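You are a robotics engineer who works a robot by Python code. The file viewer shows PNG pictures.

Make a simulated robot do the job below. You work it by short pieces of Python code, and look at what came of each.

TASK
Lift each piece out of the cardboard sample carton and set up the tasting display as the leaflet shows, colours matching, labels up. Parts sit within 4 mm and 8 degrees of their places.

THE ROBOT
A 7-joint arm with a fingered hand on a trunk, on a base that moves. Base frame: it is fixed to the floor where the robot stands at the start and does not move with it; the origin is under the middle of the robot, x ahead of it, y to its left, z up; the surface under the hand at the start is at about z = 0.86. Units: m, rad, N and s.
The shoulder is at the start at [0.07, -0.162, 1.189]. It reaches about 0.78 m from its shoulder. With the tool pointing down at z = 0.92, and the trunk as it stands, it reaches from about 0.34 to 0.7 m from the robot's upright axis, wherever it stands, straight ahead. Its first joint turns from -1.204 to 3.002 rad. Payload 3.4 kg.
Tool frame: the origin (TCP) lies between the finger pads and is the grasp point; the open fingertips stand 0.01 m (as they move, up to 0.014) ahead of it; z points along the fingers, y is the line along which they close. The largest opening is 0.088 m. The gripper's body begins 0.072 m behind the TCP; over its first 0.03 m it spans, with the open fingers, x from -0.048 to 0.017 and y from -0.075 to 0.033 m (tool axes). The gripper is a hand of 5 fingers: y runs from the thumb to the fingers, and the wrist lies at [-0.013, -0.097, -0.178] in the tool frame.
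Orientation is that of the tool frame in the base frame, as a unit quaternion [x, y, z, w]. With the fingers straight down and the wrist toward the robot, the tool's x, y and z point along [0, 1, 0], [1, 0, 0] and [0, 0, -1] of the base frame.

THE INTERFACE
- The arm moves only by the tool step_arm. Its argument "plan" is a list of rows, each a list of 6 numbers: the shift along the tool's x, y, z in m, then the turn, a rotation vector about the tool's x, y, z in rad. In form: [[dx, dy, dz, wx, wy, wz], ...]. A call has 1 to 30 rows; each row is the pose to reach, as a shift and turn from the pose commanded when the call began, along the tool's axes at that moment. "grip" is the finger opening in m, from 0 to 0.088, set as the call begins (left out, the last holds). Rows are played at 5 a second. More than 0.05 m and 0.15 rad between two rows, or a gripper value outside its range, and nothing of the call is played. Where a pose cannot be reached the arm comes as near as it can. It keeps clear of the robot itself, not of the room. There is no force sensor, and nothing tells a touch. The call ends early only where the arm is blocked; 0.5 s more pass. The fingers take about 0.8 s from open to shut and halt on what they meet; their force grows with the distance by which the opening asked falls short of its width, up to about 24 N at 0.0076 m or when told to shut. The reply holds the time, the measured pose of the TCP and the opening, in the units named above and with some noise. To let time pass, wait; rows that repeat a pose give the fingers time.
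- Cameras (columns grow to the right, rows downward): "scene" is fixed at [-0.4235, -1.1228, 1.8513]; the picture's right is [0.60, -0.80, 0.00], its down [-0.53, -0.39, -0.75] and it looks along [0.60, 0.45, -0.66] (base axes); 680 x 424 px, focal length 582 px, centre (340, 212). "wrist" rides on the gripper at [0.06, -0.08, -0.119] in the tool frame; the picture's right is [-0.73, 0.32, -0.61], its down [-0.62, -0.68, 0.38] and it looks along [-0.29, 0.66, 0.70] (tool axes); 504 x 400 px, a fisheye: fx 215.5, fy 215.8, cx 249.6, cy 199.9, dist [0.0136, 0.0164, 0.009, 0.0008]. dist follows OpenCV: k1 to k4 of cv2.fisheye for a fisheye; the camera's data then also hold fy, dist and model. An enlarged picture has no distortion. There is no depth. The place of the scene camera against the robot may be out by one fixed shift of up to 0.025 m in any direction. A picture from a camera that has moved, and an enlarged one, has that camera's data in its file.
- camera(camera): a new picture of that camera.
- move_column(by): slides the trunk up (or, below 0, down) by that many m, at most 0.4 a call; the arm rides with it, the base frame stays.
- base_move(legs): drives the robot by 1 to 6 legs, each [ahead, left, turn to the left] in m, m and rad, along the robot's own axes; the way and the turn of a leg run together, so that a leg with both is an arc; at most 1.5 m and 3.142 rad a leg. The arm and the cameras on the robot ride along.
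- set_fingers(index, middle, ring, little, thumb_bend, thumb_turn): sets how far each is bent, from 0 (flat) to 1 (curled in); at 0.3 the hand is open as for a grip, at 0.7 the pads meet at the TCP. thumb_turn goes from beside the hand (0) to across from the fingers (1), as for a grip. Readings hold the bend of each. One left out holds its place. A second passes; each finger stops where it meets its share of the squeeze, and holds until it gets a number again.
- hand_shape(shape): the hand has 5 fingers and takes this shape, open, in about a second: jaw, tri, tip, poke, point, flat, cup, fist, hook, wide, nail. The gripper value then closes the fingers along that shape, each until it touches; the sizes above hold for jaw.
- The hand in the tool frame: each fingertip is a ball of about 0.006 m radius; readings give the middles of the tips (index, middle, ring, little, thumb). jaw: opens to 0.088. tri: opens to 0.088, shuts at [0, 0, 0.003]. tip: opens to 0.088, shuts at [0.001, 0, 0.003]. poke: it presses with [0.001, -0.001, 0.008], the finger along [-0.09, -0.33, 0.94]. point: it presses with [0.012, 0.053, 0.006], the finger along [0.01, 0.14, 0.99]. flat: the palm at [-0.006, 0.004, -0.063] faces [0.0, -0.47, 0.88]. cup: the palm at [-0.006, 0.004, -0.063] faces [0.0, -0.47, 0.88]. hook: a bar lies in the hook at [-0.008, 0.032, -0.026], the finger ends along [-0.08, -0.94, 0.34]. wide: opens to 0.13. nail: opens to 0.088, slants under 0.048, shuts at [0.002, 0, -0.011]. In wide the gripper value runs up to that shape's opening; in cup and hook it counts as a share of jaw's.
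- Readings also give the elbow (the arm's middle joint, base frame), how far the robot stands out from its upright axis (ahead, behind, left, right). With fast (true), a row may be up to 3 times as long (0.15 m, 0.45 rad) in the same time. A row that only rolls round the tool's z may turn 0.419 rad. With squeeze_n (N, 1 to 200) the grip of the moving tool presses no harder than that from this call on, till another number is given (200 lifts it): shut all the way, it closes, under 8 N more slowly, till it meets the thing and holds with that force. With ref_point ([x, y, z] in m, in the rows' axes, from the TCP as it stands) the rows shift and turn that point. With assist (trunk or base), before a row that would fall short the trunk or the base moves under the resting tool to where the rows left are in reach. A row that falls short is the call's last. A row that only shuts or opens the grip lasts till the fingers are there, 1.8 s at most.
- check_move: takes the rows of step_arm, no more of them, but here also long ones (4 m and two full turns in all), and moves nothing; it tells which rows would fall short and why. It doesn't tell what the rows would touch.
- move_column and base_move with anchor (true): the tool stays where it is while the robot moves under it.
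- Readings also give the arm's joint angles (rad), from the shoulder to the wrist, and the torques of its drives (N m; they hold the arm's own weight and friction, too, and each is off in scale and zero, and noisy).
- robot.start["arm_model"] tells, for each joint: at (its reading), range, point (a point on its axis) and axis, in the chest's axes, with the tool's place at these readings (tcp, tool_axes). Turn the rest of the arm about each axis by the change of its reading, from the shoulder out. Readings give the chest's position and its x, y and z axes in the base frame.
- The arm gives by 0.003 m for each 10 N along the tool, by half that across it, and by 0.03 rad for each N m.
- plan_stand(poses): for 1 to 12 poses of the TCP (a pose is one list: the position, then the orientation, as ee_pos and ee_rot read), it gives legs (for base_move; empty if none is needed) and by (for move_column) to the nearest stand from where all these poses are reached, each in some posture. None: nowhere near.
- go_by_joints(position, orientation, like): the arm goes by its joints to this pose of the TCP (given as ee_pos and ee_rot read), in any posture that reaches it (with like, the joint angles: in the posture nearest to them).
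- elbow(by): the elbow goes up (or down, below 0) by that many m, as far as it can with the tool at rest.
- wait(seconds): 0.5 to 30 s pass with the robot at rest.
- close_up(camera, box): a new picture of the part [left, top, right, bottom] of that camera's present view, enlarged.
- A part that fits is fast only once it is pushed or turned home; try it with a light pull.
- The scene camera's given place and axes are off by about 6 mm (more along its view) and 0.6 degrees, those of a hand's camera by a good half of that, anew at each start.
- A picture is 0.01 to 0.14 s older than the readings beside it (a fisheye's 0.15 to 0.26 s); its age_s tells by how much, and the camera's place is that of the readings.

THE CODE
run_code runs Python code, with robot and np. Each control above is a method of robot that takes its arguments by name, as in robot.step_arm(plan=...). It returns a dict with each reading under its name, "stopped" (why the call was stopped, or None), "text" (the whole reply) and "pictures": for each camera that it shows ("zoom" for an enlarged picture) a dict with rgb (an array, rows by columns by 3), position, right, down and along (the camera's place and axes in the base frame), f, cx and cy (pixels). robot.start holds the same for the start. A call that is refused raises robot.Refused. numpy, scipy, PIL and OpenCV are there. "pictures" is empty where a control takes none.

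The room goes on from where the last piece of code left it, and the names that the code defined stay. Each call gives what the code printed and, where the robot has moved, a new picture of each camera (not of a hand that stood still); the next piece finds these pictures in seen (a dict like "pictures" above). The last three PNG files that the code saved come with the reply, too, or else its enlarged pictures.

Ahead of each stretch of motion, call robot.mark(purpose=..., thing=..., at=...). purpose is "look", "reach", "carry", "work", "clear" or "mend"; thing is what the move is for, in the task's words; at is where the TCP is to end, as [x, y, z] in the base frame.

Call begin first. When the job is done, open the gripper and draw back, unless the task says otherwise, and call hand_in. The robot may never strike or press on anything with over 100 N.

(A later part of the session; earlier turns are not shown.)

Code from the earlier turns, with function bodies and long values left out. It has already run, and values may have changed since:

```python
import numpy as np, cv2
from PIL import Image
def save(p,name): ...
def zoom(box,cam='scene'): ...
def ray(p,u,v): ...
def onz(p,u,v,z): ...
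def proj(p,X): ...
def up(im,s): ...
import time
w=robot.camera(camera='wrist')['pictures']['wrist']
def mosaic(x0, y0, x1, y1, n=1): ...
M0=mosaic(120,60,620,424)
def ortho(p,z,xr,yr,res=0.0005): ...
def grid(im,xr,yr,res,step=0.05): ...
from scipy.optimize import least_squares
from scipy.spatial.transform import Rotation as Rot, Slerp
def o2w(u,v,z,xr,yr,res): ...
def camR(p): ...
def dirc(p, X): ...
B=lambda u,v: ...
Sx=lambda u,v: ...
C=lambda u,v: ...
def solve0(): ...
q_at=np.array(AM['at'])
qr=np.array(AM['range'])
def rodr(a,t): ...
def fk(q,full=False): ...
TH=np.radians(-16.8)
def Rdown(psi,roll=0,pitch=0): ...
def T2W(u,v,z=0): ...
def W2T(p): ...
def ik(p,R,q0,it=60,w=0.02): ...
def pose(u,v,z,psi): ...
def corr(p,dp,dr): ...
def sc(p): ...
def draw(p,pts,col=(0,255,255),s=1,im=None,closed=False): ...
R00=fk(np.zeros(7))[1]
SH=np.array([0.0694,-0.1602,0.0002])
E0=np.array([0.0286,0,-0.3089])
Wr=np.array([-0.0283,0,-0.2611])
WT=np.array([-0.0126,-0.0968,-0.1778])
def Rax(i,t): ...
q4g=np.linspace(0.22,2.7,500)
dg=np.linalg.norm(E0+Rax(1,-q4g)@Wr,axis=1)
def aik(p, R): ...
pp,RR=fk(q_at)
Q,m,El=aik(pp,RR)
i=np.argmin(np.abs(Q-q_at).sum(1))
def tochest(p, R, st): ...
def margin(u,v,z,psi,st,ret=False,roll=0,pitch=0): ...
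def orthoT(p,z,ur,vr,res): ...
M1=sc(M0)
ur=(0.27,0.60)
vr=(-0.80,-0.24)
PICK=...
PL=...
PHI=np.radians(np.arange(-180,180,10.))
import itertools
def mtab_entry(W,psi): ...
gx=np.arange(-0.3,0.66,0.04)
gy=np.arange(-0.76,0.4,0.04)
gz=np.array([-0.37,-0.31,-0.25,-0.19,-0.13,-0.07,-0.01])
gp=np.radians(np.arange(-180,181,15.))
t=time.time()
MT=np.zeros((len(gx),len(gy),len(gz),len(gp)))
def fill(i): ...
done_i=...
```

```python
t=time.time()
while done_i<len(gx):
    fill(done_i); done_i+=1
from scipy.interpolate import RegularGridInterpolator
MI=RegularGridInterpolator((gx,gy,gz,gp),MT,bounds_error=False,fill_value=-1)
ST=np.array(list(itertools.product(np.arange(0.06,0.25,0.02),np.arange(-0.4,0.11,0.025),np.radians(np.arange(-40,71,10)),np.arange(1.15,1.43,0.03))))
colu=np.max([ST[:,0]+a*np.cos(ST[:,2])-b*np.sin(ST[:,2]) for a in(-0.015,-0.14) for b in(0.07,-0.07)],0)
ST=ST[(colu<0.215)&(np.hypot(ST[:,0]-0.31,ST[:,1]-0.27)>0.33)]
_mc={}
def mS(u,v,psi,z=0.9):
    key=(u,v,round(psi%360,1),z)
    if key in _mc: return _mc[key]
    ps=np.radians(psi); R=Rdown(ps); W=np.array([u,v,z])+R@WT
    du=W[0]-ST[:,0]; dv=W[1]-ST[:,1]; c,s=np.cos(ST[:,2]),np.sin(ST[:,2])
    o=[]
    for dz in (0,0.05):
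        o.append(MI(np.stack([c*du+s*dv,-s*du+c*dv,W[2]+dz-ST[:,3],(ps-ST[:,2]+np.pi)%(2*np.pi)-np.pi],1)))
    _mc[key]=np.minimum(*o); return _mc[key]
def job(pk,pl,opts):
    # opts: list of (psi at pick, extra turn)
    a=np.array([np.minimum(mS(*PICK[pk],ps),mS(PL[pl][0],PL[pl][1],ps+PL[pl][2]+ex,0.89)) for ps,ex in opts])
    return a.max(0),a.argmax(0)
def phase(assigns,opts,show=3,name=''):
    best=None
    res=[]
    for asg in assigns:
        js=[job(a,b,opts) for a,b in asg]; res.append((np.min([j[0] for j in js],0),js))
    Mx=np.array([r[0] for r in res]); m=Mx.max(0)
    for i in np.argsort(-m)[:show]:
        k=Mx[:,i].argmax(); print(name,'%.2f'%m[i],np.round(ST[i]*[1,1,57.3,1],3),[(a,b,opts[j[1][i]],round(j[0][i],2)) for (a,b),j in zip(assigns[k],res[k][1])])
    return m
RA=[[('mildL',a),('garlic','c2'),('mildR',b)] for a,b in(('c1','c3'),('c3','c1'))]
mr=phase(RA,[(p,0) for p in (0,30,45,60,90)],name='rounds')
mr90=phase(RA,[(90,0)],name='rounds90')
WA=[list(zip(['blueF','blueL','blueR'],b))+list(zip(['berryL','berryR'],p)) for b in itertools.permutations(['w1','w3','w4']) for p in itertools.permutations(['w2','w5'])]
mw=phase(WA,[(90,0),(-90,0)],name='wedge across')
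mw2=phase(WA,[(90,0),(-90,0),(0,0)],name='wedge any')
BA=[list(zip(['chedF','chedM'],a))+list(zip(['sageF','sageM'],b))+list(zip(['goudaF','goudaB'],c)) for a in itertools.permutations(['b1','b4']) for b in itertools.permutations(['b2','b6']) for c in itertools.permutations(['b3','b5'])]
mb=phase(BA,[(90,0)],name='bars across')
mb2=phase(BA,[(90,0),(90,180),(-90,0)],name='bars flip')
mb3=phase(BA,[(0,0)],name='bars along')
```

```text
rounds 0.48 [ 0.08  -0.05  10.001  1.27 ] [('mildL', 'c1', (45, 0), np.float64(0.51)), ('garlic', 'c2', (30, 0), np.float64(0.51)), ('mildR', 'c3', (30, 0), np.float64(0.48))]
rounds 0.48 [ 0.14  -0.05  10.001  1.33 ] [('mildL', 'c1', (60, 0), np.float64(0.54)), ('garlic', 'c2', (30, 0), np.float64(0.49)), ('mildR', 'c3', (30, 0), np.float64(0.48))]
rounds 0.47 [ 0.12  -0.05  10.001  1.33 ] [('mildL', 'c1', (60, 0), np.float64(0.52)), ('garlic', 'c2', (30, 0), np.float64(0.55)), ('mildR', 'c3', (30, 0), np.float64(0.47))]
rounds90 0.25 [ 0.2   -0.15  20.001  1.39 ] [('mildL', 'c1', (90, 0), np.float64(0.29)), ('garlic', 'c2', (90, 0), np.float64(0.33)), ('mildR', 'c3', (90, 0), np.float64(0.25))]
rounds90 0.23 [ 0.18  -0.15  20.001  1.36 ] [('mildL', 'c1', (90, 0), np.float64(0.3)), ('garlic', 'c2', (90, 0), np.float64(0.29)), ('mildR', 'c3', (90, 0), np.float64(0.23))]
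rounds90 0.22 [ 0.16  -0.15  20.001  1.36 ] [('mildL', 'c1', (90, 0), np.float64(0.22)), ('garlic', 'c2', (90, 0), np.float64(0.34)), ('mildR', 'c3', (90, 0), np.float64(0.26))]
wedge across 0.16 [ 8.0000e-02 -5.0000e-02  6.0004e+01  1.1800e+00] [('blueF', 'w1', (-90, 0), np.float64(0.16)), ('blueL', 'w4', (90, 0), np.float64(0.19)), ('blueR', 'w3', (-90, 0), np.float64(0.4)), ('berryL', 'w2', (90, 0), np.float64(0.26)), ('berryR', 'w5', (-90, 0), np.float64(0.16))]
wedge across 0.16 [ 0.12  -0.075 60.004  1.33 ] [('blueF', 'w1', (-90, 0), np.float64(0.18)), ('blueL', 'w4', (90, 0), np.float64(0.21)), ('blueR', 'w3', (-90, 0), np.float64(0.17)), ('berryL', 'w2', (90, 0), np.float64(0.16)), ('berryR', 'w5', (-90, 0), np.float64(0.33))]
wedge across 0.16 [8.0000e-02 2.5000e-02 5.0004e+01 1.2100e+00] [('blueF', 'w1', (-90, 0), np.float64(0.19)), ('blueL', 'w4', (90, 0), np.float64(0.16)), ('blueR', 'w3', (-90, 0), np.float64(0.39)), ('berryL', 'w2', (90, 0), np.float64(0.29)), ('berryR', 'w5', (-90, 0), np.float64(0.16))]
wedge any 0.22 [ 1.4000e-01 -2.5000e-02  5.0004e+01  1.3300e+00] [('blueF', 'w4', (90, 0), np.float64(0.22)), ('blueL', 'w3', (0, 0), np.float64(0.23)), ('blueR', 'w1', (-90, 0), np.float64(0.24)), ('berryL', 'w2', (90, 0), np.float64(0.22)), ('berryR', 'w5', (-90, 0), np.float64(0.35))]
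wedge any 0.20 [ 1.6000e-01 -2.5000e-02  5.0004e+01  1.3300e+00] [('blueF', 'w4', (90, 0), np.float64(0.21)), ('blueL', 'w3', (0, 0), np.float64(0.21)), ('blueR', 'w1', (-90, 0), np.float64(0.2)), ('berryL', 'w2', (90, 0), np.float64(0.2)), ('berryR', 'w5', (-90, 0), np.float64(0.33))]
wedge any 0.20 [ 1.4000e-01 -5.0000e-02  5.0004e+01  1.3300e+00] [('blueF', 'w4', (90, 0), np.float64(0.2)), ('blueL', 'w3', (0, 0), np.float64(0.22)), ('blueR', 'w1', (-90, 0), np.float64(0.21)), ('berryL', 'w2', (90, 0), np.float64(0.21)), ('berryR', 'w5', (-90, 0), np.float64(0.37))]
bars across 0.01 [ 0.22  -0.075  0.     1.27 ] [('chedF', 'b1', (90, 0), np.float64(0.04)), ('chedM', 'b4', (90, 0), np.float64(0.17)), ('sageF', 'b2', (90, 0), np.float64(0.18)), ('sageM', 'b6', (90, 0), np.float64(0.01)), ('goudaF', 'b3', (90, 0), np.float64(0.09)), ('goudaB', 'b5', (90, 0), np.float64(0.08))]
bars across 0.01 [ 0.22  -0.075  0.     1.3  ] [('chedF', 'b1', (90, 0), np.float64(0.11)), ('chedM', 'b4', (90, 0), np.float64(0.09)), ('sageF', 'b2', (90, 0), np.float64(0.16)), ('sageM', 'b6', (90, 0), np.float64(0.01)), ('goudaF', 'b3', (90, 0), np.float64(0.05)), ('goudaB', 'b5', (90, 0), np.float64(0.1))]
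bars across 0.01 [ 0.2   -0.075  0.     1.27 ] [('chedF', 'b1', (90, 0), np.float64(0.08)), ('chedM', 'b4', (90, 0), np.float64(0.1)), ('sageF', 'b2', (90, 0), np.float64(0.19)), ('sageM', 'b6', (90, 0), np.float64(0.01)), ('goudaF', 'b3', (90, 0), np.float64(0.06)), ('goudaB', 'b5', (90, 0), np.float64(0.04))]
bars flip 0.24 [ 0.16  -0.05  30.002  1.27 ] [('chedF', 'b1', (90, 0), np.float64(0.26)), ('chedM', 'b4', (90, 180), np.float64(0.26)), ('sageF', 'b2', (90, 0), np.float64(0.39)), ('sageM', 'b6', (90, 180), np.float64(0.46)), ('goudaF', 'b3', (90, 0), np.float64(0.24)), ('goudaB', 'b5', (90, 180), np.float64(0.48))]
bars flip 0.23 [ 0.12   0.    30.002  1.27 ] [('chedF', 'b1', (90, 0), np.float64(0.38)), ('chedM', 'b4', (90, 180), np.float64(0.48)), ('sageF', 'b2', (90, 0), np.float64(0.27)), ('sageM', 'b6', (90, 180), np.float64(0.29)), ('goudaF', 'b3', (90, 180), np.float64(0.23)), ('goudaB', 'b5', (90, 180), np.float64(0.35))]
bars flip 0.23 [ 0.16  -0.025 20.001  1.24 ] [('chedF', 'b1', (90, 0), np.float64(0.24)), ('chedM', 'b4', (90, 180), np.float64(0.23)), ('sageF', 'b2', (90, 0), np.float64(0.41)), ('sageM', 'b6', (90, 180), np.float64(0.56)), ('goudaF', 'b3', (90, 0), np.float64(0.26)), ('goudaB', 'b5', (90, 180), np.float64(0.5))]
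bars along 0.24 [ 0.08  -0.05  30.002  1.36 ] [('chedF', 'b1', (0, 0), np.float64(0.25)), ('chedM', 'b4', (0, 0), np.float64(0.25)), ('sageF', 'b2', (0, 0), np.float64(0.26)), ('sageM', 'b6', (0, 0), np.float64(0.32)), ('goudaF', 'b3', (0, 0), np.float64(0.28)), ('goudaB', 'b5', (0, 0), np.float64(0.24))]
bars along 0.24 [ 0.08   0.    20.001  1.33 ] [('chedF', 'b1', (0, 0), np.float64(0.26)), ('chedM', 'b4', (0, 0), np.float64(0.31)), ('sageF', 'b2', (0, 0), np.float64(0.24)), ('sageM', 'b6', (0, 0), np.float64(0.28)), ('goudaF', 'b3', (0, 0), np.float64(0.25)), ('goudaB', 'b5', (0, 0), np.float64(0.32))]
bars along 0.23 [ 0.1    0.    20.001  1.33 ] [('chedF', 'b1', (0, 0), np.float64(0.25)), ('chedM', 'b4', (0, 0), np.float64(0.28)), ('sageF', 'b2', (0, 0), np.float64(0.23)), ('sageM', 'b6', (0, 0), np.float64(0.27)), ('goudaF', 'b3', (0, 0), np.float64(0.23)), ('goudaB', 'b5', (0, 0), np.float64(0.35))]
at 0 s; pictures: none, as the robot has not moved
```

```python
ST=np.array(list(itertools.product(np.arange(0.08,0.23,0.015),np.arange(-0.14,0.03,0.015),np.radians(np.arange(0,61,7.5)),np.arange(1.17,1.40,0.03))))
colu=np.max([ST[:,0]+a*np.cos(ST[:,2])-b*np.sin(ST[:,2]) for a in(-0.015,-0.14) for b in(0.07,-0.07)],0)
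ST=ST[(colu<0.215)&(np.hypot(ST[:,0]-0.31,ST[:,1]-0.27)>0.33)]; _mc.clear()
nz=8
mr=phase(RA,[(p,0) for p in (0,15,30,45,60)],1,'rounds')
mw=phase(WA,[(90,0),(-90,0),(-80,0),(80,0)],1,'wedge across')
mw2=phase(WA,[(90,0),(-90,0),(0,0)],1,'wedge any')
mb2=phase(BA,[(90,0),(90,180),(-90,0)],1,'bars flip')
mp=np.min([np.max([mS(u,v,p,0.95) for p in (-90,-60,-30,0)],0) for u,v in [(0.463,-0.748),(0.385,-0.748),(0.529,-0.322),(0.529,-0.62)]],0)
msh=np.minimum(mS(0.40,-0.035,0,0.875),mS(0.529,-0.471,0,0.97))
mj=np.min([np.minimum(mS(*PICK[a],30,0.92),mS(0.529,v,30,0.99)) for a,v in [('honey',-0.392),('fig',-0.471),('chutney',-0.55)]],0)
for nm,L in [('any',[mr,mw2,mb2,mp,mj]),('across',[mr,mw,mb2,mp,mj])]:
    Z_=np.array([m.reshape(-1,nz).max(1) for m in L]); tot=Z_.min(0)
    for i in np.argsort(-tot)[:6]:
        print(nm,np.round(ST[i*nz]*[1,1,57.3,1],3)[:3],np.round(Z_[:,i],2),[round(ST[i*nz+m.reshape(-1,nz)[i].argmax(),3],2) for m in L],'shelf',np.round(msh.reshape(-1,nz)[i],2))
```

```text
rounds 0.49 [ 0.095 -0.08  15.001  1.32 ] [('mildL', 'c1', (60, 0), np.float64(0.51)), ('garlic', 'c2', (30, 0), np.float64(0.49)), ('mildR', 'c3', (30, 0), np.float64(0.51))]
wedge across 0.20 [ 8.0000e-02 -5.0000e-03  5.2504e+01  1.2300e+00] [('blueF', 'w1', (-90, 0), np.float64(0.21)), ('blueL', 'w4', (80, 0), np.float64(0.2)), ('blueR', 'w3', (-90, 0), np.float64(0.4)), ('berryL', 'w2', (80, 0), np.float64(0.44)), ('berryR', 'w5', (-90, 0), np.float64(0.26))]
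wedge any 0.21 [ 1.2500e-01 -5.0000e-03  4.5003e+01  1.3200e+00] [('blueF', 'w4', (90, 0), np.float64(0.21)), ('blueL', 'w3', (0, 0), np.float64(0.23)), ('blueR', 'w1', (-90, 0), np.float64(0.23)), ('berryL', 'w2', (90, 0), np.float64(0.24)), ('berryR', 'w5', (-90, 0), np.float64(0.33))]
bars flip 0.26 [ 0.14  -0.035 22.502  1.26 ] [('chedF', 'b1', (90, 0), np.float64(0.27)), ('chedM', 'b4', (90, 180), np.float64(0.26)), ('sageF', 'b2', (90, 0), np.float64(0.39)), ('sageM', 'b6', (90, 180), np.float64(0.49)), ('goudaF', 'b3', (90, 0), np.float64(0.26)), ('goudaB', 'b5', (90, 180), np.float64(0.37))]
any [ 0.17  -0.05  15.001] [0.39 0.12 0.15 0.24 0.13] [np.float64(1.35), np.float64(1.26), np.float64(1.26), np.float64(1.38), np.float64(1.23)] shelf [-1.   -1.   -0.39 -0.35 -0.3  -0.16 -0.01  0.14]
any [ 0.14  -0.035 30.002] [0.26 0.11 0.2  0.14 0.12] [np.float64(1.32), np.float64(1.26), np.float64(1.26), np.float64(1.29), np.float64(1.32)] shelf [-1.   -1.   -0.29 -0.28 -0.29 -0.16 -0.01  0.14]
any [ 1.4000e-01 -2.0000e-02  3.0002e+01] [0.26 0.12 0.2  0.11 0.11] [np.float64(1.32), np.float64(1.26), np.float64(1.29), np.float64(1.2), np.float64(1.35)] shelf [-1.   -1.   -0.32 -0.3  -0.28 -0.15 -0.01  0.14]
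any [ 0.125 -0.035 30.002] [0.29 0.11 0.18 0.15 0.12] [np.float64(1.32), np.float64(1.26), np.float64(1.26), np.float64(1.23), np.float64(1.32)] shelf [-1.   -1.   -0.28 -0.27 -0.27 -0.14 -0.    0.14]
any [ 0.155 -0.035 30.002] [0.28 0.11 0.21 0.12 0.12] [np.float64(1.35), np.float64(1.29), np.float64(1.26), np.float64(1.29), np.float64(1.35)] shelf [-1.   -1.   -0.29 -0.29 -0.3  -0.16 -0.01  0.14]
any [ 0.155 -0.035 15.001] [0.37 0.1  0.18 0.16 0.2 ] [np.float64(1.38), np.float64(1.26), np.float64(1.26), np.float64(1.32), np.float64(1.23)] shelf [-1.   -1.   -0.39 -0.35 -0.3  -0.16 -0.01  0.14]
across [ 0.155 -0.08  45.003] [0.28 0.13 0.08 0.1  0.08] [np.float64(1.38), np.float64(1.35), np.float64(1.38), np.float64(1.32), np.float64(1.38)] shelf [-1.   -1.   -0.29 -0.28 -0.3  -0.16 -0.01  0.13]
across [ 0.17  -0.095 45.003] [0.22 0.11 0.08 0.13 0.08] [np.float64(1.38), np.float64(1.38), np.float64(1.38), np.float64(1.38), np.float64(1.38)] shelf [-1.   -1.   -0.32 -0.31 -0.3  -0.16 -0.01  0.12]
across [ 0.155 -0.065 30.002] [0.29 0.07 0.19 0.19 0.08] [np.float64(1.38), np.float64(1.29), np.float64(1.26), np.float64(1.35), np.float64(1.32)] shelf [-1.   -1.   -0.34 -0.32 -0.3  -0.16 -0.01  0.13]
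across [ 0.17  -0.08  45.003] [0.25 0.12 0.08 0.11 0.07] [np.float64(1.38), np.float64(1.38), np.float64(1.38), np.float64(1.35), np.float64(1.38)] shelf [-1.   -1.   -0.3  -0.29 -0.3  -0.16 -0.01  0.13]
across [ 0.14  -0.065 45.003] [0.2  0.17 0.07 0.08 0.07] [np.float64(1.32), np.float64(1.35), np.float64(1.38), np.float64(1.26), np.float64(1.38)] shelf [-1.   -1.   -0.31 -0.29 -0.28 -0.15 -0.01  0.14]
across [ 0.14  -0.065 30.002] [0.34 0.07 0.2  0.18 0.11] [np.float64(1.38), np.float64(1.29), np.float64(1.26), np.float64(1.32), np.float64(1.29)] shelf [-1.   -1.   -0.31 -0.3  -0.29 -0.15 -0.01  0.14]
at 0 s; pictures: none, as the robot has not moved
```

```python
def TT(p,R):
    T=np.eye(4); T[:3,:3]=R; T[:3,3]=p; return T
def poseT(u,v,z,psi,roll=0,pitch=0): return TT(T2W(u,v,z),Rdown(TH+np.radians(psi),np.radians(roll),np.radians(pitch)))
def rowof(T0,T):
    D=np.linalg.inv(T0)@T; return [float(a) for a in np.r_[D[:3,3],Rot.from_matrix(D[:3,:3]).as_rotvec()]]
def meas(r): return TT(r['ee_pos'],Rot.from_quat(r['ee_rot']).as_matrix())
CMD=TT(robot.start['ee_pos'],Rdown(0))
CH0=TT(robot.start['chest position'],np.eye(3))
def virt(st,T): return CH0@np.linalg.inv(TT(T2W(st[0],st[1],st[3]),Rax(2,np.array(TH+np.radians(st[2])))))@T
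def cyc(pk,psi,pl,psi2,zg=0.899,zp=0.893):
    a=PICK[pk]; b=PL[pl]
    mid=(np.array(a)+b[:2])/2; mid[0]=max(mid[0],0.55)
    return [(a[0],a[1],0.96,psi),(a[0],a[1],zg,psi),(a[0],a[1],0.965,psi),(mid[0],mid[1],0.97,(psi+psi2)/2),(b[0],b[1],0.94,psi2),(b[0],b[1],zp,psi2),(b[0],b[1],0.94,psi2)]
st=(0.15,-0.04,22,1.28)
seq=cyc('mildR',40,'c3',40)+cyc('garlic',40,'c2',40)+cyc('mildL',45,'c1',45)
r=robot.check_move(plan=[rowof(CMD,virt(st,poseT(*s))) for s in seq]); print(r)
seq=cyc('blueL',90,'w4',-90)
r=robot.check_move(plan=[rowof(CMD,virt(st,poseT(*s))) for s in seq]); print(r['text'])
```

```text
{'stopped': None, 'text': 'every row is in reach\nfingertips at the last pose, as now bent (base frame): [[0.261, -0.448, 0.846], [0.268, -0.46, 0.845], [0.273, -0.473, 0.848], [0.276, -0.486, 0.864], [0.172, -0.491, 0.847]]', 'every row is in reach': '', 'fingertips at the last pose, as now bent (base frame)': [[0.261, -0.448, 0.846], [0.268, -0.46, 0.845], [0.273, -0.473, 0.848], [0.276, -0.486, 0.864], [0.172, -0.491, 0.847]], 'pictures': {}}
would fall short: row 5 (row 5: joint 4 at its end (1 is at the shoulder); short by 0.406 m and 1.571 rad; another posture of the arm reaches the last pose; with assist the robot looks for a place from which the rows are in reach)
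fingertips at the last pose, as now bent (base frame): [[0.072, -0.628, 0.845], [0.058, -0.624, 0.844], [0.045, -0.618, 0.847], [0.034, -0.612, 0.863], [0.104, -0.534, 0.846]]
at 0 s; pictures: scene, wrist
```

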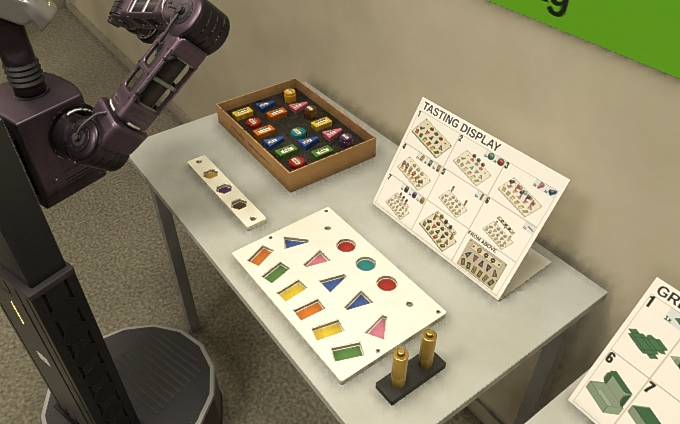

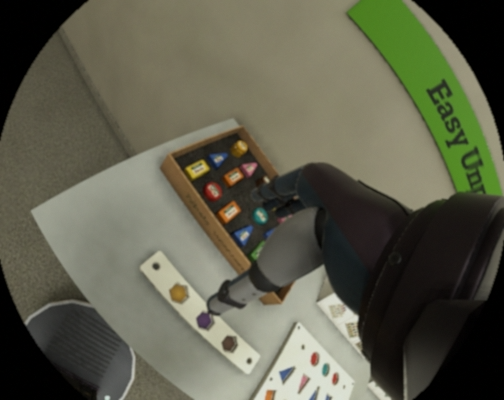

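```python
def shoulderT(st):
    h=np.radians(st[2]); return np.array([st[0]+SH[0]*np.cos(h)-SH[1]*np.sin(h),st[1]+SH[0]*np.sin(h)+SH[1]*np.cos(h)])
def wristT(s):
    R=Rdown(np.radians(s[3]),*(np.radians(s[4:6]) if len(s)>4 else ())); return np.array(s[:3])+R@WT
def arc(a,b,st,n):
    a=np.r_[a,np.zeros(6-len(a))]; b=np.r_[b,np.zeros(6-len(b))]
    sh=shoulderT(st); wa=wristT(a)[:2]-sh; wb=wristT(b)[:2]-sh
    ra,rb=np.linalg.norm(wa),np.linalg.norm(wb); aa,ab=np.arctan2(wa[1],wa[0]),np.arctan2(wb[1],wb[0])
    out=[]
    for t in (np.arange(1,n+1)/n if np.isscalar(n) else n):
        s=a+(b-a)*t; r=ra+(rb-ra)*t; an=aa+(ab-aa)*t
        lin=np.linalg.norm(wa+(wb-wa)*t); r=min(r,max(lin,0.33))
        w=sh+r*np.array([np.cos(an),np.sin(an)]); s[:2]+=w-wristT(s)[:2]; out.append(s)
    return out
def cyc2(pk,psi,pl,psi2,st,zg=0.899,zp=0.893,prev=None):
    a=PICK[pk]; b=PL[pl]
    s=[] if prev is None else arc(prev,(a[0],a[1],0.96,psi),st,5)[:-1]
    return s+[(a[0],a[1],0.96,psi),(a[0],a[1],zg,psi),(a[0],a[1],0.965,psi)]+arc((a[0],a[1],0.965,psi),(b[0],b[1],0.94,psi2),st,6)+[(b[0],b[1],zp,psi2),(b[0],b[1],0.94,psi2)]
def chk(seq,st):
    r=robot.check_move(plan=[rowof(CMD,virt(st,poseT(*s))) for s in seq]); return r['text'].split('\n')[0][:110]
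JOBS=[('blueF',90,'w1',60),('blueR',90,'w3',90),('blueL',90,'w3',90),('blueL',90,'w4',-90),('berryL',90,'w2',-90),('berryR',90,'w2',-90),('berryR',-90,'w5',-60),('berryR',-75,'w5',-45),('berryR',0,'w5',30),('berryL',0,'w5',30),
('chedF',90,'b1',112.5),('sageF',90,'b2',103.5),('goudaF',90,'b3',94.5),('chedM',90,'b4',-94.5),('goudaB',90,'b5',-103.5),('sageM',90,'b6',-112.5)]
for st in [(0.15,-0.04,22,1.28),(0.16,-0.06,30,1.29)]:
    print(st)
    for j in JOBS:
        print(j,chk([(0.6,0.0,1.0,30)]+cyc2(*j,st),st))
```

```text
(0.15, -0.04, 22, 1.28)
('blueF', 90, 'w1', 60) every row is in reach
('blueR', 90, 'w3', 90) every row is in reach
('blueL', 90, 'w3', 90) every row is in reach
('blueL', 90, 'w4', -90) every row is in reach
('berryL', 90, 'w2', -90) would fall short: row 3 (row 3: the arm is stretched; short by 0.031 m and 0.0 rad; another posture of the arm
('berryR', 90, 'w2', -90) every row is in reach
('berryR', -90, 'w5', -60) would fall short: row 2, 4, 6, 7, 8, 9, 10 (row 2: joint 3, 6 at its end (1 is at the shoulder); short by 0.00
('berryR', -75, 'w5', -45) every row is in reach
('berryR', 0, 'w5', 30) every row is in reach
('berryL', 0, 'w5', 30) every row is in reach
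('chedF', 90, 'b1', 112.5) every row is in reach
('sageF', 90, 'b2', 103.5) every row is in reach
('goudaF', 90, 'b3', 94.5) every row is in reach
('chedM', 90, 'b4', -94.5) every row is in reach
('goudaB', 90, 'b5', -103.5) every row is in reach
('sageM', 90, 'b6', -112.5) every row is in reach
(0.16, -0.06, 30, 1.29)
('blueF', 90, 'w1', 60) every row is in reach
('blueR', 90, 'w3', 90) every row is in reach
('blueL', 90, 'w3', 90) every row is in reach
('blueL', 90, 'w4', -90) every row is in reach
('berryL', 90, 'w2', -90) would fall short: row 11 (row 11: joint 6, 7 at its end (1 is at the shoulder); short by 0.012 m and 0.017 rad
('berryR', 90, 'w2', -90) would fall short: row 11 (row 11: joint 6, 7 at its end (1 is at the shoulder); short by 0.012 m and 0.017 rad
('berryR', -90, 'w5', -60) would fall short: row 6, 7, 8, 9, 10, 11, 12 (row 6: joint 3, 6 at its end (1 is at the shoulder); short by 0.
('berryR', -75, 'w5', -45) would fall short: row 6, 7 (row 6: joint 3, 6 at its end (1 is at the shoulder); short by 0.02 m and 0.017 rad
('berryR', 0, 'w5', 30) every row is in reach
('berryL', 0, 'w5', 30) every row is in reach
('chedF', 90, 'b1', 112.5) every row is in reach
('sageF', 90, 'b2', 103.5) every row is in reach
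('goudaF', 90, 'b3', 94.5) every row is in reach
('chedM', 90, 'b4', -94.5) every row is in reach
('goudaB', 90, 'b5', -103.5) every row is in reach
('sageM', 90, 'b6', -112.5) every row is in reach
at 0 s; pictures: scene, wrist
```

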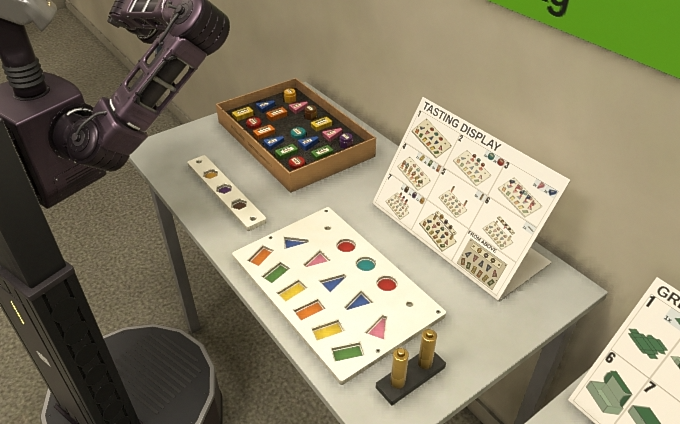

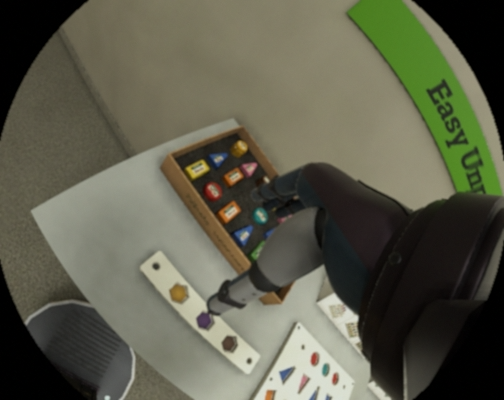

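```python
JOBS=[('mildR',30,'c3',30),('garlic',30,'c2',30),('mildL',45,'c1',45),('blueF',90,'w1',60),('blueR',90,'w3',90),('blueL',90,'w4',-90),('berryL',90,'w2',-90),('berryR',90,'w2',-90),('berryR',-80,'w5',-50),('berryR',0,'w5',30),('berryL',0,'w5',30),
('chedF',90,'b1',112.5),('sageF',90,'b2',103.5),('goudaF',90,'b3',94.5),('chedM',90,'b4',-94.5),('goudaB',90,'b5',-103.5),('sageM',90,'b6',-112.5)]
t=time.time()
for st in [(0.165,-0.03,22,1.26),(0.15,-0.025,22,1.26),(0.15,-0.03,28,1.25),(0.165,-0.02,17,1.26),(0.14,-0.02,25,1.23),(0.17,-0.035,25,1.28)]:
    bad=[]
    for j in JOBS:
        c=chk([(0.6,0.0,1.0,30)]+cyc2(*j,st),st)
        if not c.startswith('every'): bad.append((j,c[18:90]))
    print(st,time.time()-t)
    for b in bad: print('   ',b)
```

```text
(0.165, -0.03, 22, 1.26) 5.098355054855347
    (('berryR', -80, 'w5', -50), 'row 6, 7, 8, 9, 10, 11, 12 (row 6: joint 3, 6 at its end (1 is at the sh')
(0.15, -0.025, 22, 1.26) 10.671125650405884
    (('berryR', -80, 'w5', -50), 'row 6, 7, 8, 9, 10 (row 6: joint 3, 6 at its end (1 is at the shoulder);')
    (('berryR', 0, 'w5', 30), 'row 11 (row 11: joint 3, 6 at its end (1 is at the shoulder); short by 0')
    (('berryL', 0, 'w5', 30), 'row 11 (row 11: joint 3, 6 at its end (1 is at the shoulder); short by 0')
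(0.15, -0.03, 28, 1.25) 15.954067945480347
    (('berryR', -80, 'w5', -50), 'row 5, 6, 7, 8, 9, 10, 11, 12 (row 5: joint 3, 6 at its end (1 is at the')
    (('berryR', 0, 'w5', 30), 'row 11 (row 11: joint 3, 6 at its end (1 is at the shoulder); short by 0')
    (('berryL', 0, 'w5', 30), 'row 11 (row 11: joint 3, 6 at its end (1 is at the shoulder); short by 0')
(0.165, -0.02, 17, 1.26) 20.8752703666687
    (('berryR', -80, 'w5', -50), 'row 6, 7, 8, 9, 10 (row 6: joint 3, 6 at its end (1 is at the shoulder);')
(0.14, -0.02, 25, 1.23) 25.864240884780884
    (('berryR', -80, 'w5', -50), 'row 6, 7, 8, 9, 10, 11, 12 (row 6: joint 3, 6 at its end (1 is at the sh')
    (('berryR', 0, 'w5', 30), 'row 11 (row 11: joint 3, 5, 6 at its end (1 is at the shoulder); short b')
    (('berryL', 0, 'w5', 30), 'row 11 (row 11: joint 5, 6 at its end (1 is at the shoulder); short by 0')
(0.17, -0.035, 25, 1.28) 31.392441987991333
    (('berryR', -80, 'w5', -50), 'row 6, 7, 8, 9, 10 (row 6: joint 3, 6 at its end (1 is at the shoulder);')
    (('berryR', 0, 'w5', 30), 'row 11 (row 11: joint 3, 6 at its end (1 is at the shoulder); short by 0')
    (('berryL', 0, 'w5', 30), 'row 11 (row 11: joint 3, 6 at its end (1 is at the shoulder); short by 0')
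at 0 s; pictures: scene, wrist
```

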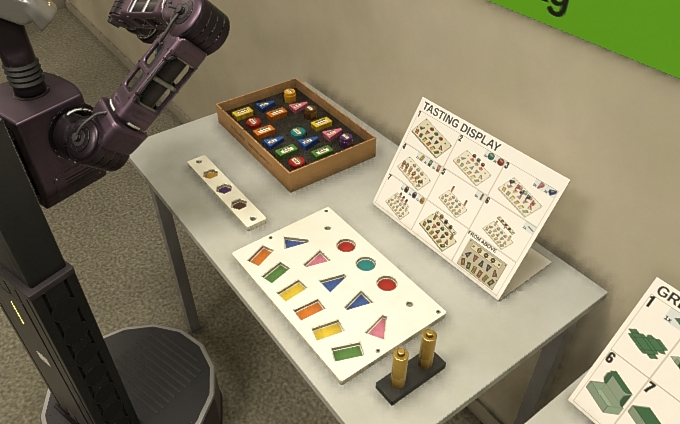

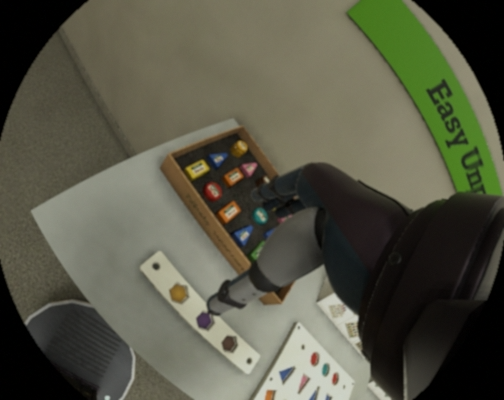

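```python
ims=[]
for b in ([100,140,330,380],[450,270,680,424]):
    p=sc(zoom(b)); im=(255*(p['rgb']/255.)**0.6).astype(np.uint8)
    a=np.linspace(0,2*np.pi,80)
    for z in (0.27,):
        draw(p,np.c_[0.25*np.cos(a),0.25*np.sin(a),a*0+z],(0,255,0),im=im)
    for (u,v) in [(0.305,0.25),(0.865,-0.80)]:
        for du,dv in [(-.02,.02),(.02,-.02),(-.02,-.02)]:
            draw(p,[T2W(u+du,v+dv,0),T2W(u+du,v+dv,0.83)],(255,0,0),im=im)
    ims.append(im)
Image.fromarray(np.hstack(ims)).save('a.png')
```

```text
at 0 s; pictures: a.png
```

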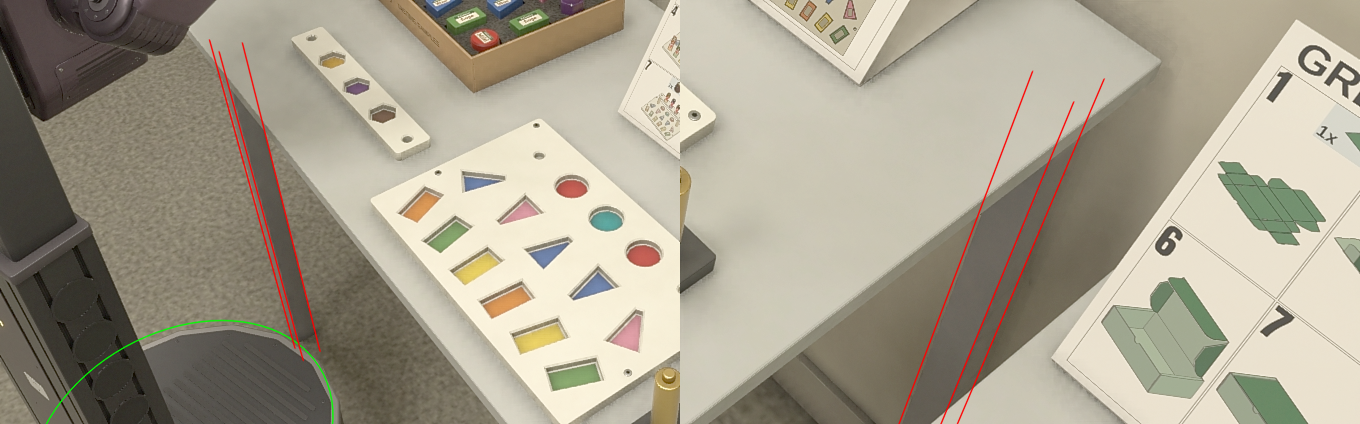

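```python
LOG=[]
def show(r,keys=('stopped','time_s','ee_pos','ee_rot','gripper_width','bend','fingertips','joint angles','robot x, y, heading','chest position','chest axes')):
    LOG.append({k:v for k,v in r.items() if k!='pictures'})
    for k in keys: print(k,r.get(k))
tgt=T2W(0.165,-0.035)
robot.mark(purpose='reach',thing='teal round piece (Garlic)',at=[float(a) for a in T2W(0.681,0.036,0.899)])
r=robot.base_move(legs=[[float(tgt[0]),float(tgt[1]),0.05]]); show(r)
r=robot.move_column(by=0.08); show(r)
r=robot.hand_shape(shape='tri'); show(r)
```

```text
stopped None
time_s 1.9
ee_pos [0.5498, -0.0669, 1.173]
ee_rot [0.691, 0.723, 0.001, -0.003]
gripper_width 0.0876
bend [0.3, 0.3, 0.3, 0.3, 0.3, 0.97]
fingertips [[0.0056, 0.0487, 0.002], [-0.0096, 0.0489, 0.003], [-0.0226, 0.0503, 0.0003], [-0.0362, 0.0481, -0.016], [-0.0001, -0.0503, 0.0003]]
joint angles [2.386, 0.475, -1.787, 2.194, 1.613, -1.37, 1.702]
robot x, y, heading [0.1514, -0.0806, 0.05]
chest position [0.1527, -0.0786, 1.1888]
chest axes [[0.9988, 0.0483, -0.0013], [-0.0483, 0.9988, 0.0017], [0.0014, -0.0016, 1.0]]
stopped None
time_s 3.5
ee_pos [0.5471, -0.0679, 1.2528]
ee_rot [0.691, 0.723, 0.001, -0.002]
gripper_width 0.0876
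bend [0.3, 0.3, 0.3, 0.3, 0.3, 0.97]
fingertips [[0.0056, 0.0487, 0.002], [-0.0096, 0.0489, 0.003], [-0.0226, 0.0503, 0.0003], [-0.0362, 0.0481, -0.016], [-0.0001, -0.0503, 0.0003]]
joint angles [2.384, 0.475, -1.785, 2.196, 1.613, -1.372, 1.703]
robot x, y, heading [0.1515, -0.0806, 0.05]
chest position [0.1526, -0.0789, 1.2688]
chest axes [[0.9988, 0.0483, -0.0006], [-0.0483, 0.9988, 0.0014], [0.0007, -0.0013, 1.0]]
stopped None
time_s 4.3
ee_pos [0.5482, -0.0667, 1.2526]
ee_rot [0.691, 0.723, 0.001, -0.002]
gripper_width 0.0864
bend [0.31, 0.3, 0.92, 0.91, 0.3, 0.97]
fingertips [[0.0071, 0.0491, 0.0011], [-0.0074, 0.0497, 0.0033], [-0.0206, -0.0063, -0.0431], [-0.0317, -0.0069, -0.0456], [-0.0001, -0.0503, 0.0003]]
joint angles [2.386, 0.475, -1.785, 2.194, 1.614, -1.372, 1.702]
robot x, y, heading [0.1515, -0.0806, 0.05]
chest position [0.1524, -0.0787, 1.2688]
chest axes [[0.9988, 0.0483, -0.0005], [-0.0483, 0.9988, 0.0012], [0.0005, -0.0011, 1.0]]
at 4 s; pictures: scene, wrist
```

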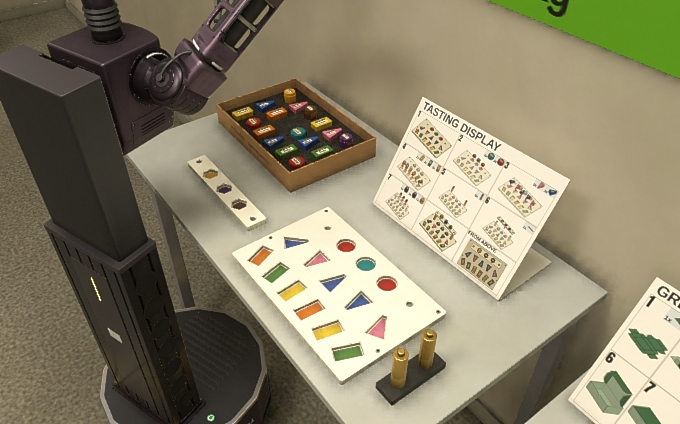

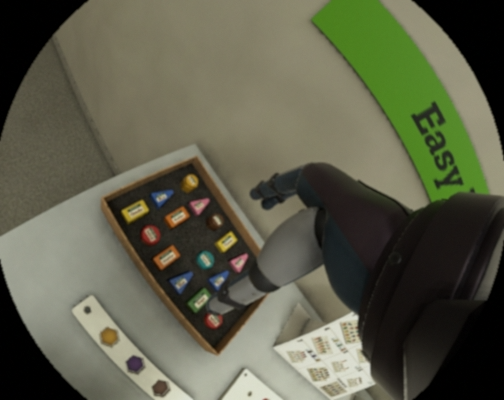

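```python
lib=r'''
from scipy.ndimage import map_coordinates, gaussian_filter1d
RT=Rax(2,np.array(TH)); TW=TT(np.zeros(3),RT); TWi=np.linalg.inv(TW)
def toT(p):
    q=dict(p)
    for k in('position','right','down','along'): q[k]=RT.T@np.array(p[k],float)
    U,_,V=np.linalg.svd(camR(q)); R=U@V; q['right'],q['down'],q['along']=R.T
    return q
def camT(p): return TT(p['position'],camR(p))
def withT(p,T):
    q=dict(p); q['position']=T[:3,3]; q['right'],q['down'],q['along']=T[:3,:3].T; return q
def X6(x): return TT(x[:3],Rot.from_rotvec(x[3:6]).as_matrix())
def x6(T): return np.r_[T[:3,3],Rot.from_matrix(T[:3,:3]).as_rotvec()]
def app(T,X): return np.asarray(X)@T[:3,:3].T+T[:3,3]
def rays(p,uv):
    d=np.c_[(uv[:,0]-p['cx'])/p['f'],(uv[:,1]-p['cy'])/p['f'],np.ones(len(uv))]; return d
def hit(Tco,d,z):
    o=Tco[:3,3]; D=d@Tco[:3,:3].T; return o[:2]+D[:,:2]*((z-o[2])/D[:,2])[:,None]
def zoomT(box,cam):
    z=toT(zoom([int(round(b)) for b in box],cam)); z['cx']-=0.5; z['cy']-=0.5; z['cam']=cam; return z
def orthoP(p,z,ur,vr,res,T=None):
    U,V=np.meshgrid(np.arange(ur[1],ur[0],-res),np.arange(vr[1],vr[0],-res),indexing='ij')
    X=np.stack([U,V,np.full_like(U,z)],-1)
    if T is not None: X=app(T,X)
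    uv=proj(p,X).astype(np.float32)
    return cv2.remap(p['rgb'],uv[...,0],uv[...,1],cv2.INTER_CUBIC)
def edges(p,X,N,win,kind='rgb',sm=1.0):
    # X: 3D points, N: 3D outward normals in the feature plane; win in m
    n=41; s=np.linspace(-1,1,n)*win*1.3
    uv=proj(p,X[:,None,:]+s[None,:,None]*N[:,None,:]); H,W=p['rgb'].shape[:2]
    ok=(uv[...,0].min(1)>2)&(uv[...,1].min(1)>2)&(uv[...,0].max(1)<W-3)&(uv[...,1].max(1)<H-3)&(((X-p['position'])@p['along'])>0.02)
    if ok.sum()==0: return np.zeros((len(X),2)),ok,np.zeros(len(X))
    uf=np.clip(uv,-5,32000).astype(np.float32)
    pr=cv2.remap(p['rgb'],uf[...,0],uf[...,1],cv2.INTER_CUBIC).astype(float)
    px=np.median(np.linalg.norm(uv[ok,-1]-uv[ok,0],axis=1))/(n-1)
    sig=max(0.8,sm*0.8/px)
    if isinstance(kind,str) and kind=='chroma':
        c=(pr.max(2)-pr.min(2))/(pr.max(2)+15)*255; g=-gaussian_filter1d(c,sig,axis=1,order=1)
    elif isinstance(kind,str):
        g=np.linalg.norm(gaussian_filter1d(pr,sig,axis=1,order=1),axis=2)
    else:
        g=-gaussian_filter1d(np.einsum('ijk,ik->ij',pr,np.broadcast_to(kind,(len(X),3))),sig,axis=1,order=1)
    gg=g*np.exp(-0.5*(s/(1.2*win))**2); i=np.clip(gg[:,3:-3].argmax(1)+3,1,n-2); a=np.arange(len(X))
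    y0,y1,y2=g[a,i-1],g[a,i],g[a,i+1]; ok&=(y1>=y0)&(y1>=y2)
    off=s[i]+np.clip(0.5*(y0-y2)/np.minimum(y0-2*y1+y2,-1e-9),-1,1)*(s[1]-s[0])
    st=y1*sig*2.5
    return proj(p,X+off[:,None]*N),ok,st
# ---- labels: frame x = piece's long axis (u in the carton), z up, origin at label centre
LAB={'bar':[0.018,0.010,0.0032],'wedge':[0.013,0.0076,0.0024],'round':[0.0092,0.0142,0.0029],'jar':[0.0067,0.0115,0.0021]}
def lablines(kind,dm=None):
    a,b,g=LAB[kind] if dm is None else dm
    L=[((1,0),a,b),((-1,0),a,b),((0,1),b,a),((0,-1),b,a)]
    L.append(((0,1),g,a) if kind in('bar','wedge') else ((1,0),g,b))
    return L
def labsamples(kind,step=0.0008):
    X=[];N=[];I=[];Wh=[]
    g=LAB[kind][2]; gd=np.array((0,1) if kind in('bar','wedge') else (1,0))
    for i,(n,d,h) in enumerate(lablines(kind)):
        n=np.array(n,float); t=np.array([-n[1],n[0]])
        for s in np.arange(-h+0.001,h-0.0009,step):
            x=n*d+t*s
            if i<4 and abs(x@gd-g)<0.0008: continue
            X.append([*x,0]); N.append([*n,0]); I.append(i); Wh.append(2 if i==4 else int(x@gd<g))
    return np.array(X),np.array(N),np.array(I),np.array(Wh)
COL={'gouda':(190,160,25),'mild':(165,30,22),'ched':(195,95,18),'blue':(35,65,125),'sage':(65,115,35),'garlic':(20,120,110),'berry':(190,90,110),'honey':(190,135,18),'chutney':(95,52,25),'fig':(85,35,100)}
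def colof(n): return np.array(COL[[k for k in COL if n.startswith(k)][0]],float)
def kindof(n):
    if n[:4] in('goud','ched','sage'): return 'bar'
    if n[:4] in('blue','berr'): return 'wedge'
    if n[:4] in('mild','garl'): return 'round'
    return 'jar'
CW=np.array([220,210,170.]); CG=np.array([35,62,35.])
def labcoarse(p,name,T,rng=0.008,yaws=(0,)):
    k=kindof(name); a,b,g=LAB[k]; res=0.0003; m=0.002
    U,V=np.meshgrid(np.arange(a+m,-a-m,-res),np.arange(b+m,-b-m,-res),indexing='ij')
    t=np.zeros(U.shape+(3,),np.float32)+colof(name); ins=(abs(U)<a)&(abs(V)<b); gr=(V if k in('bar','wedge') else U)>g
    t[ins&gr]=CG+25; t[ins&~gr]=CW-25; t=cv2.GaussianBlur(t.astype(np.float32),(0,0),1.5); best=(-1,T)
    for y in yaws:
        Ty=T@X6(np.r_[0,0,0,0,0,np.radians(y)])
        im=cv2.GaussianBlur(orthoP(p,0,(-a-m-rng,a+m+rng),(-b-m-rng,b+m+rng),res,Ty).astype(np.float32),(0,0),1.5)
        c=cv2.matchTemplate(im,t,cv2.TM_CCOEFF_NORMED); i,j=np.unravel_index(c.argmax(),c.shape)
        if c.max()>best[0]: best=(c.max(),Ty@X6(np.r_[rng-i*res,rng-j*res,0,0,0,0]))
    return best
def labmeas(p,name,T,win=0.0009):
    k=kindof(name); X,N,I,Wh=labsamples(k); c=colof(name)
    D=np.array([CG-c,CW-c,CW-CG]); nn=np.linalg.norm(D,axis=1); D=(D/nn[:,None])[Wh]
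    uv,ok,st=edges(p,app(T,X),N@T[:3,:3].T,win,D); ok&=st>0.25*nn[Wh]
    return rays(p,uv[ok]),I[ok]
def labres(Tco,kind,d,I,dm=None):
    L=lablines(kind,dm); n=np.array([l[0] for l in L],float)[I]; dd=np.array([l[1] for l in L])[I]
    return (hit(Tco,d,0)*n).sum(1)-dd
def labfit(p,name,T,rng=0.008,yaws=(0,),coarse=True):
    sco=1
    if coarse: sco,T=labcoarse(p,name,T,rng,yaws)
    k=kindof(name)
    for win in (0.0012,0.0008):
        d,I=labmeas(p,name,T,win)
        if len(I)<25: return None
        f=lambda x: labres(np.linalg.inv(T@X6(np.r_[x[0],x[1],0,0,0,x[2]]))@camT(p),k,d,I)/0.0002
        s=least_squares(f,np.zeros(3),loss='soft_l1',x_scale=[1e-3,1e-3,0.05]); T=T@X6(np.r_[s.x[0],s.x[1],0,0,0,s.x[2]]); r=s.fun
    good=abs(r)<2.5
    return dict(T=T,d=d[good],I=I[good],score=sco,rms=0.2*np.sqrt(np.mean(r[good]**2)),frac=good.sum()/len(labsamples(k)[0]))
def yawof(T): return np.degrees(np.arctan2(T[1,0],T[0,0]))
def P4(u,v,z,yaw): return TT([u,v,z],Rax(2,np.array(np.radians(yaw))))
'''
exec(lib); open('lib1.py','w').write(lib)
MS=toT(M1); MS['cam']='scene'
OBJ={}
for n,(u,v) in PICK.items():
    z=0.922 if kindof(n)=='jar' else 0.904
    f=labfit(MS,n,P4(u,v,z,-1.3),0.012,(-3,0,3)); OBJ[n]=f['T']
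    print(n,np.round(f['T'][:3,3],4),round(yawof(f['T']),1),'%.2f %.2f %.2f'%(f['score'],f['rms'],f['frac']))
r=robot.camera(camera='wrist'); w=r['pictures']['wrist']; print(r['text'][:200]); 
print(np.round(np.linalg.inv(meas(LOG[-1]))@camT(w),4))
W1=[zoomT(b,'wrist') for b in ([110,160,210,260],[165,160,265,260],[140,230,240,330],[175,210,275,310],[60,285,180,400])]
Image.fromarray(np.hstack([z['rgb'] for z in W1[:3]])).save('a.png')
```

```text
goudaF [0.6077 0.2269 0.904 ] -1.4 0.77 0.05 0.57
Traceback (most recent call last):
  File "code22", line 112, in <module>
    f=labfit(MS,n,P4(u,v,z,-1.3),0.012,(-3,0,3)); OBJ[n]=f['T']
                                                         ~^^^^^
TypeError: 'NoneType' object is not subscriptable
at 4 s; pictures: none, as the robot has not moved
```

```python
def laboverlay(p,n,T,res=0.0002,h=0.032):
    im=orthoP(p,0,(-h,h),(-h,h),res,T); a,b,g=LAB[kindof(n)]
    c=lambda u,v:(int(round((h-v)/res*16)),int(round((h-u)/res*16)))
    cv2.polylines(im,[np.array([c(a,b),c(a,-b),c(-a,-b),c(-a,b)])],True,(0,255,255),1,cv2.LINE_AA,4); return im
ims=[]
for n in ['goudaF','mildL','blueF','garlic','berryR','fig','honey','sageM']:
    u,v=PICK[n]; z=0.922 if kindof(n)=='jar' else 0.904
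    s_,T=labcoarse(MS,n,P4(u,v,z,-1.3),0.012); print(n,s_,np.round(T[:3,3],4)); ims.append(laboverlay(MS,n,T))
Image.fromarray(np.vstack([np.hstack(ims[:4]),np.hstack(ims[4:])])).save('a.png')
```

```text
goudaF 0.7714682 [0.6076 0.2269 0.904 ]
mildL 0.77303815 [0.6069 0.1609 0.904 ]
blueF 0.81772316 [0.5955 0.0393 0.904 ]
garlic 0.846197 [0.6825 0.0369 0.904 ]
berryR 0.78329444 [ 0.754  -0.0261  0.904 ]
fig 0.89384705 [ 0.7615 -0.0891  0.922 ]
honey 0.8300843 [0.7721 0.2174 0.922 ]
sageM 0.8473217 [ 0.6815 -0.0845  0.904 ]
at 4 s; pictures: a.png
```

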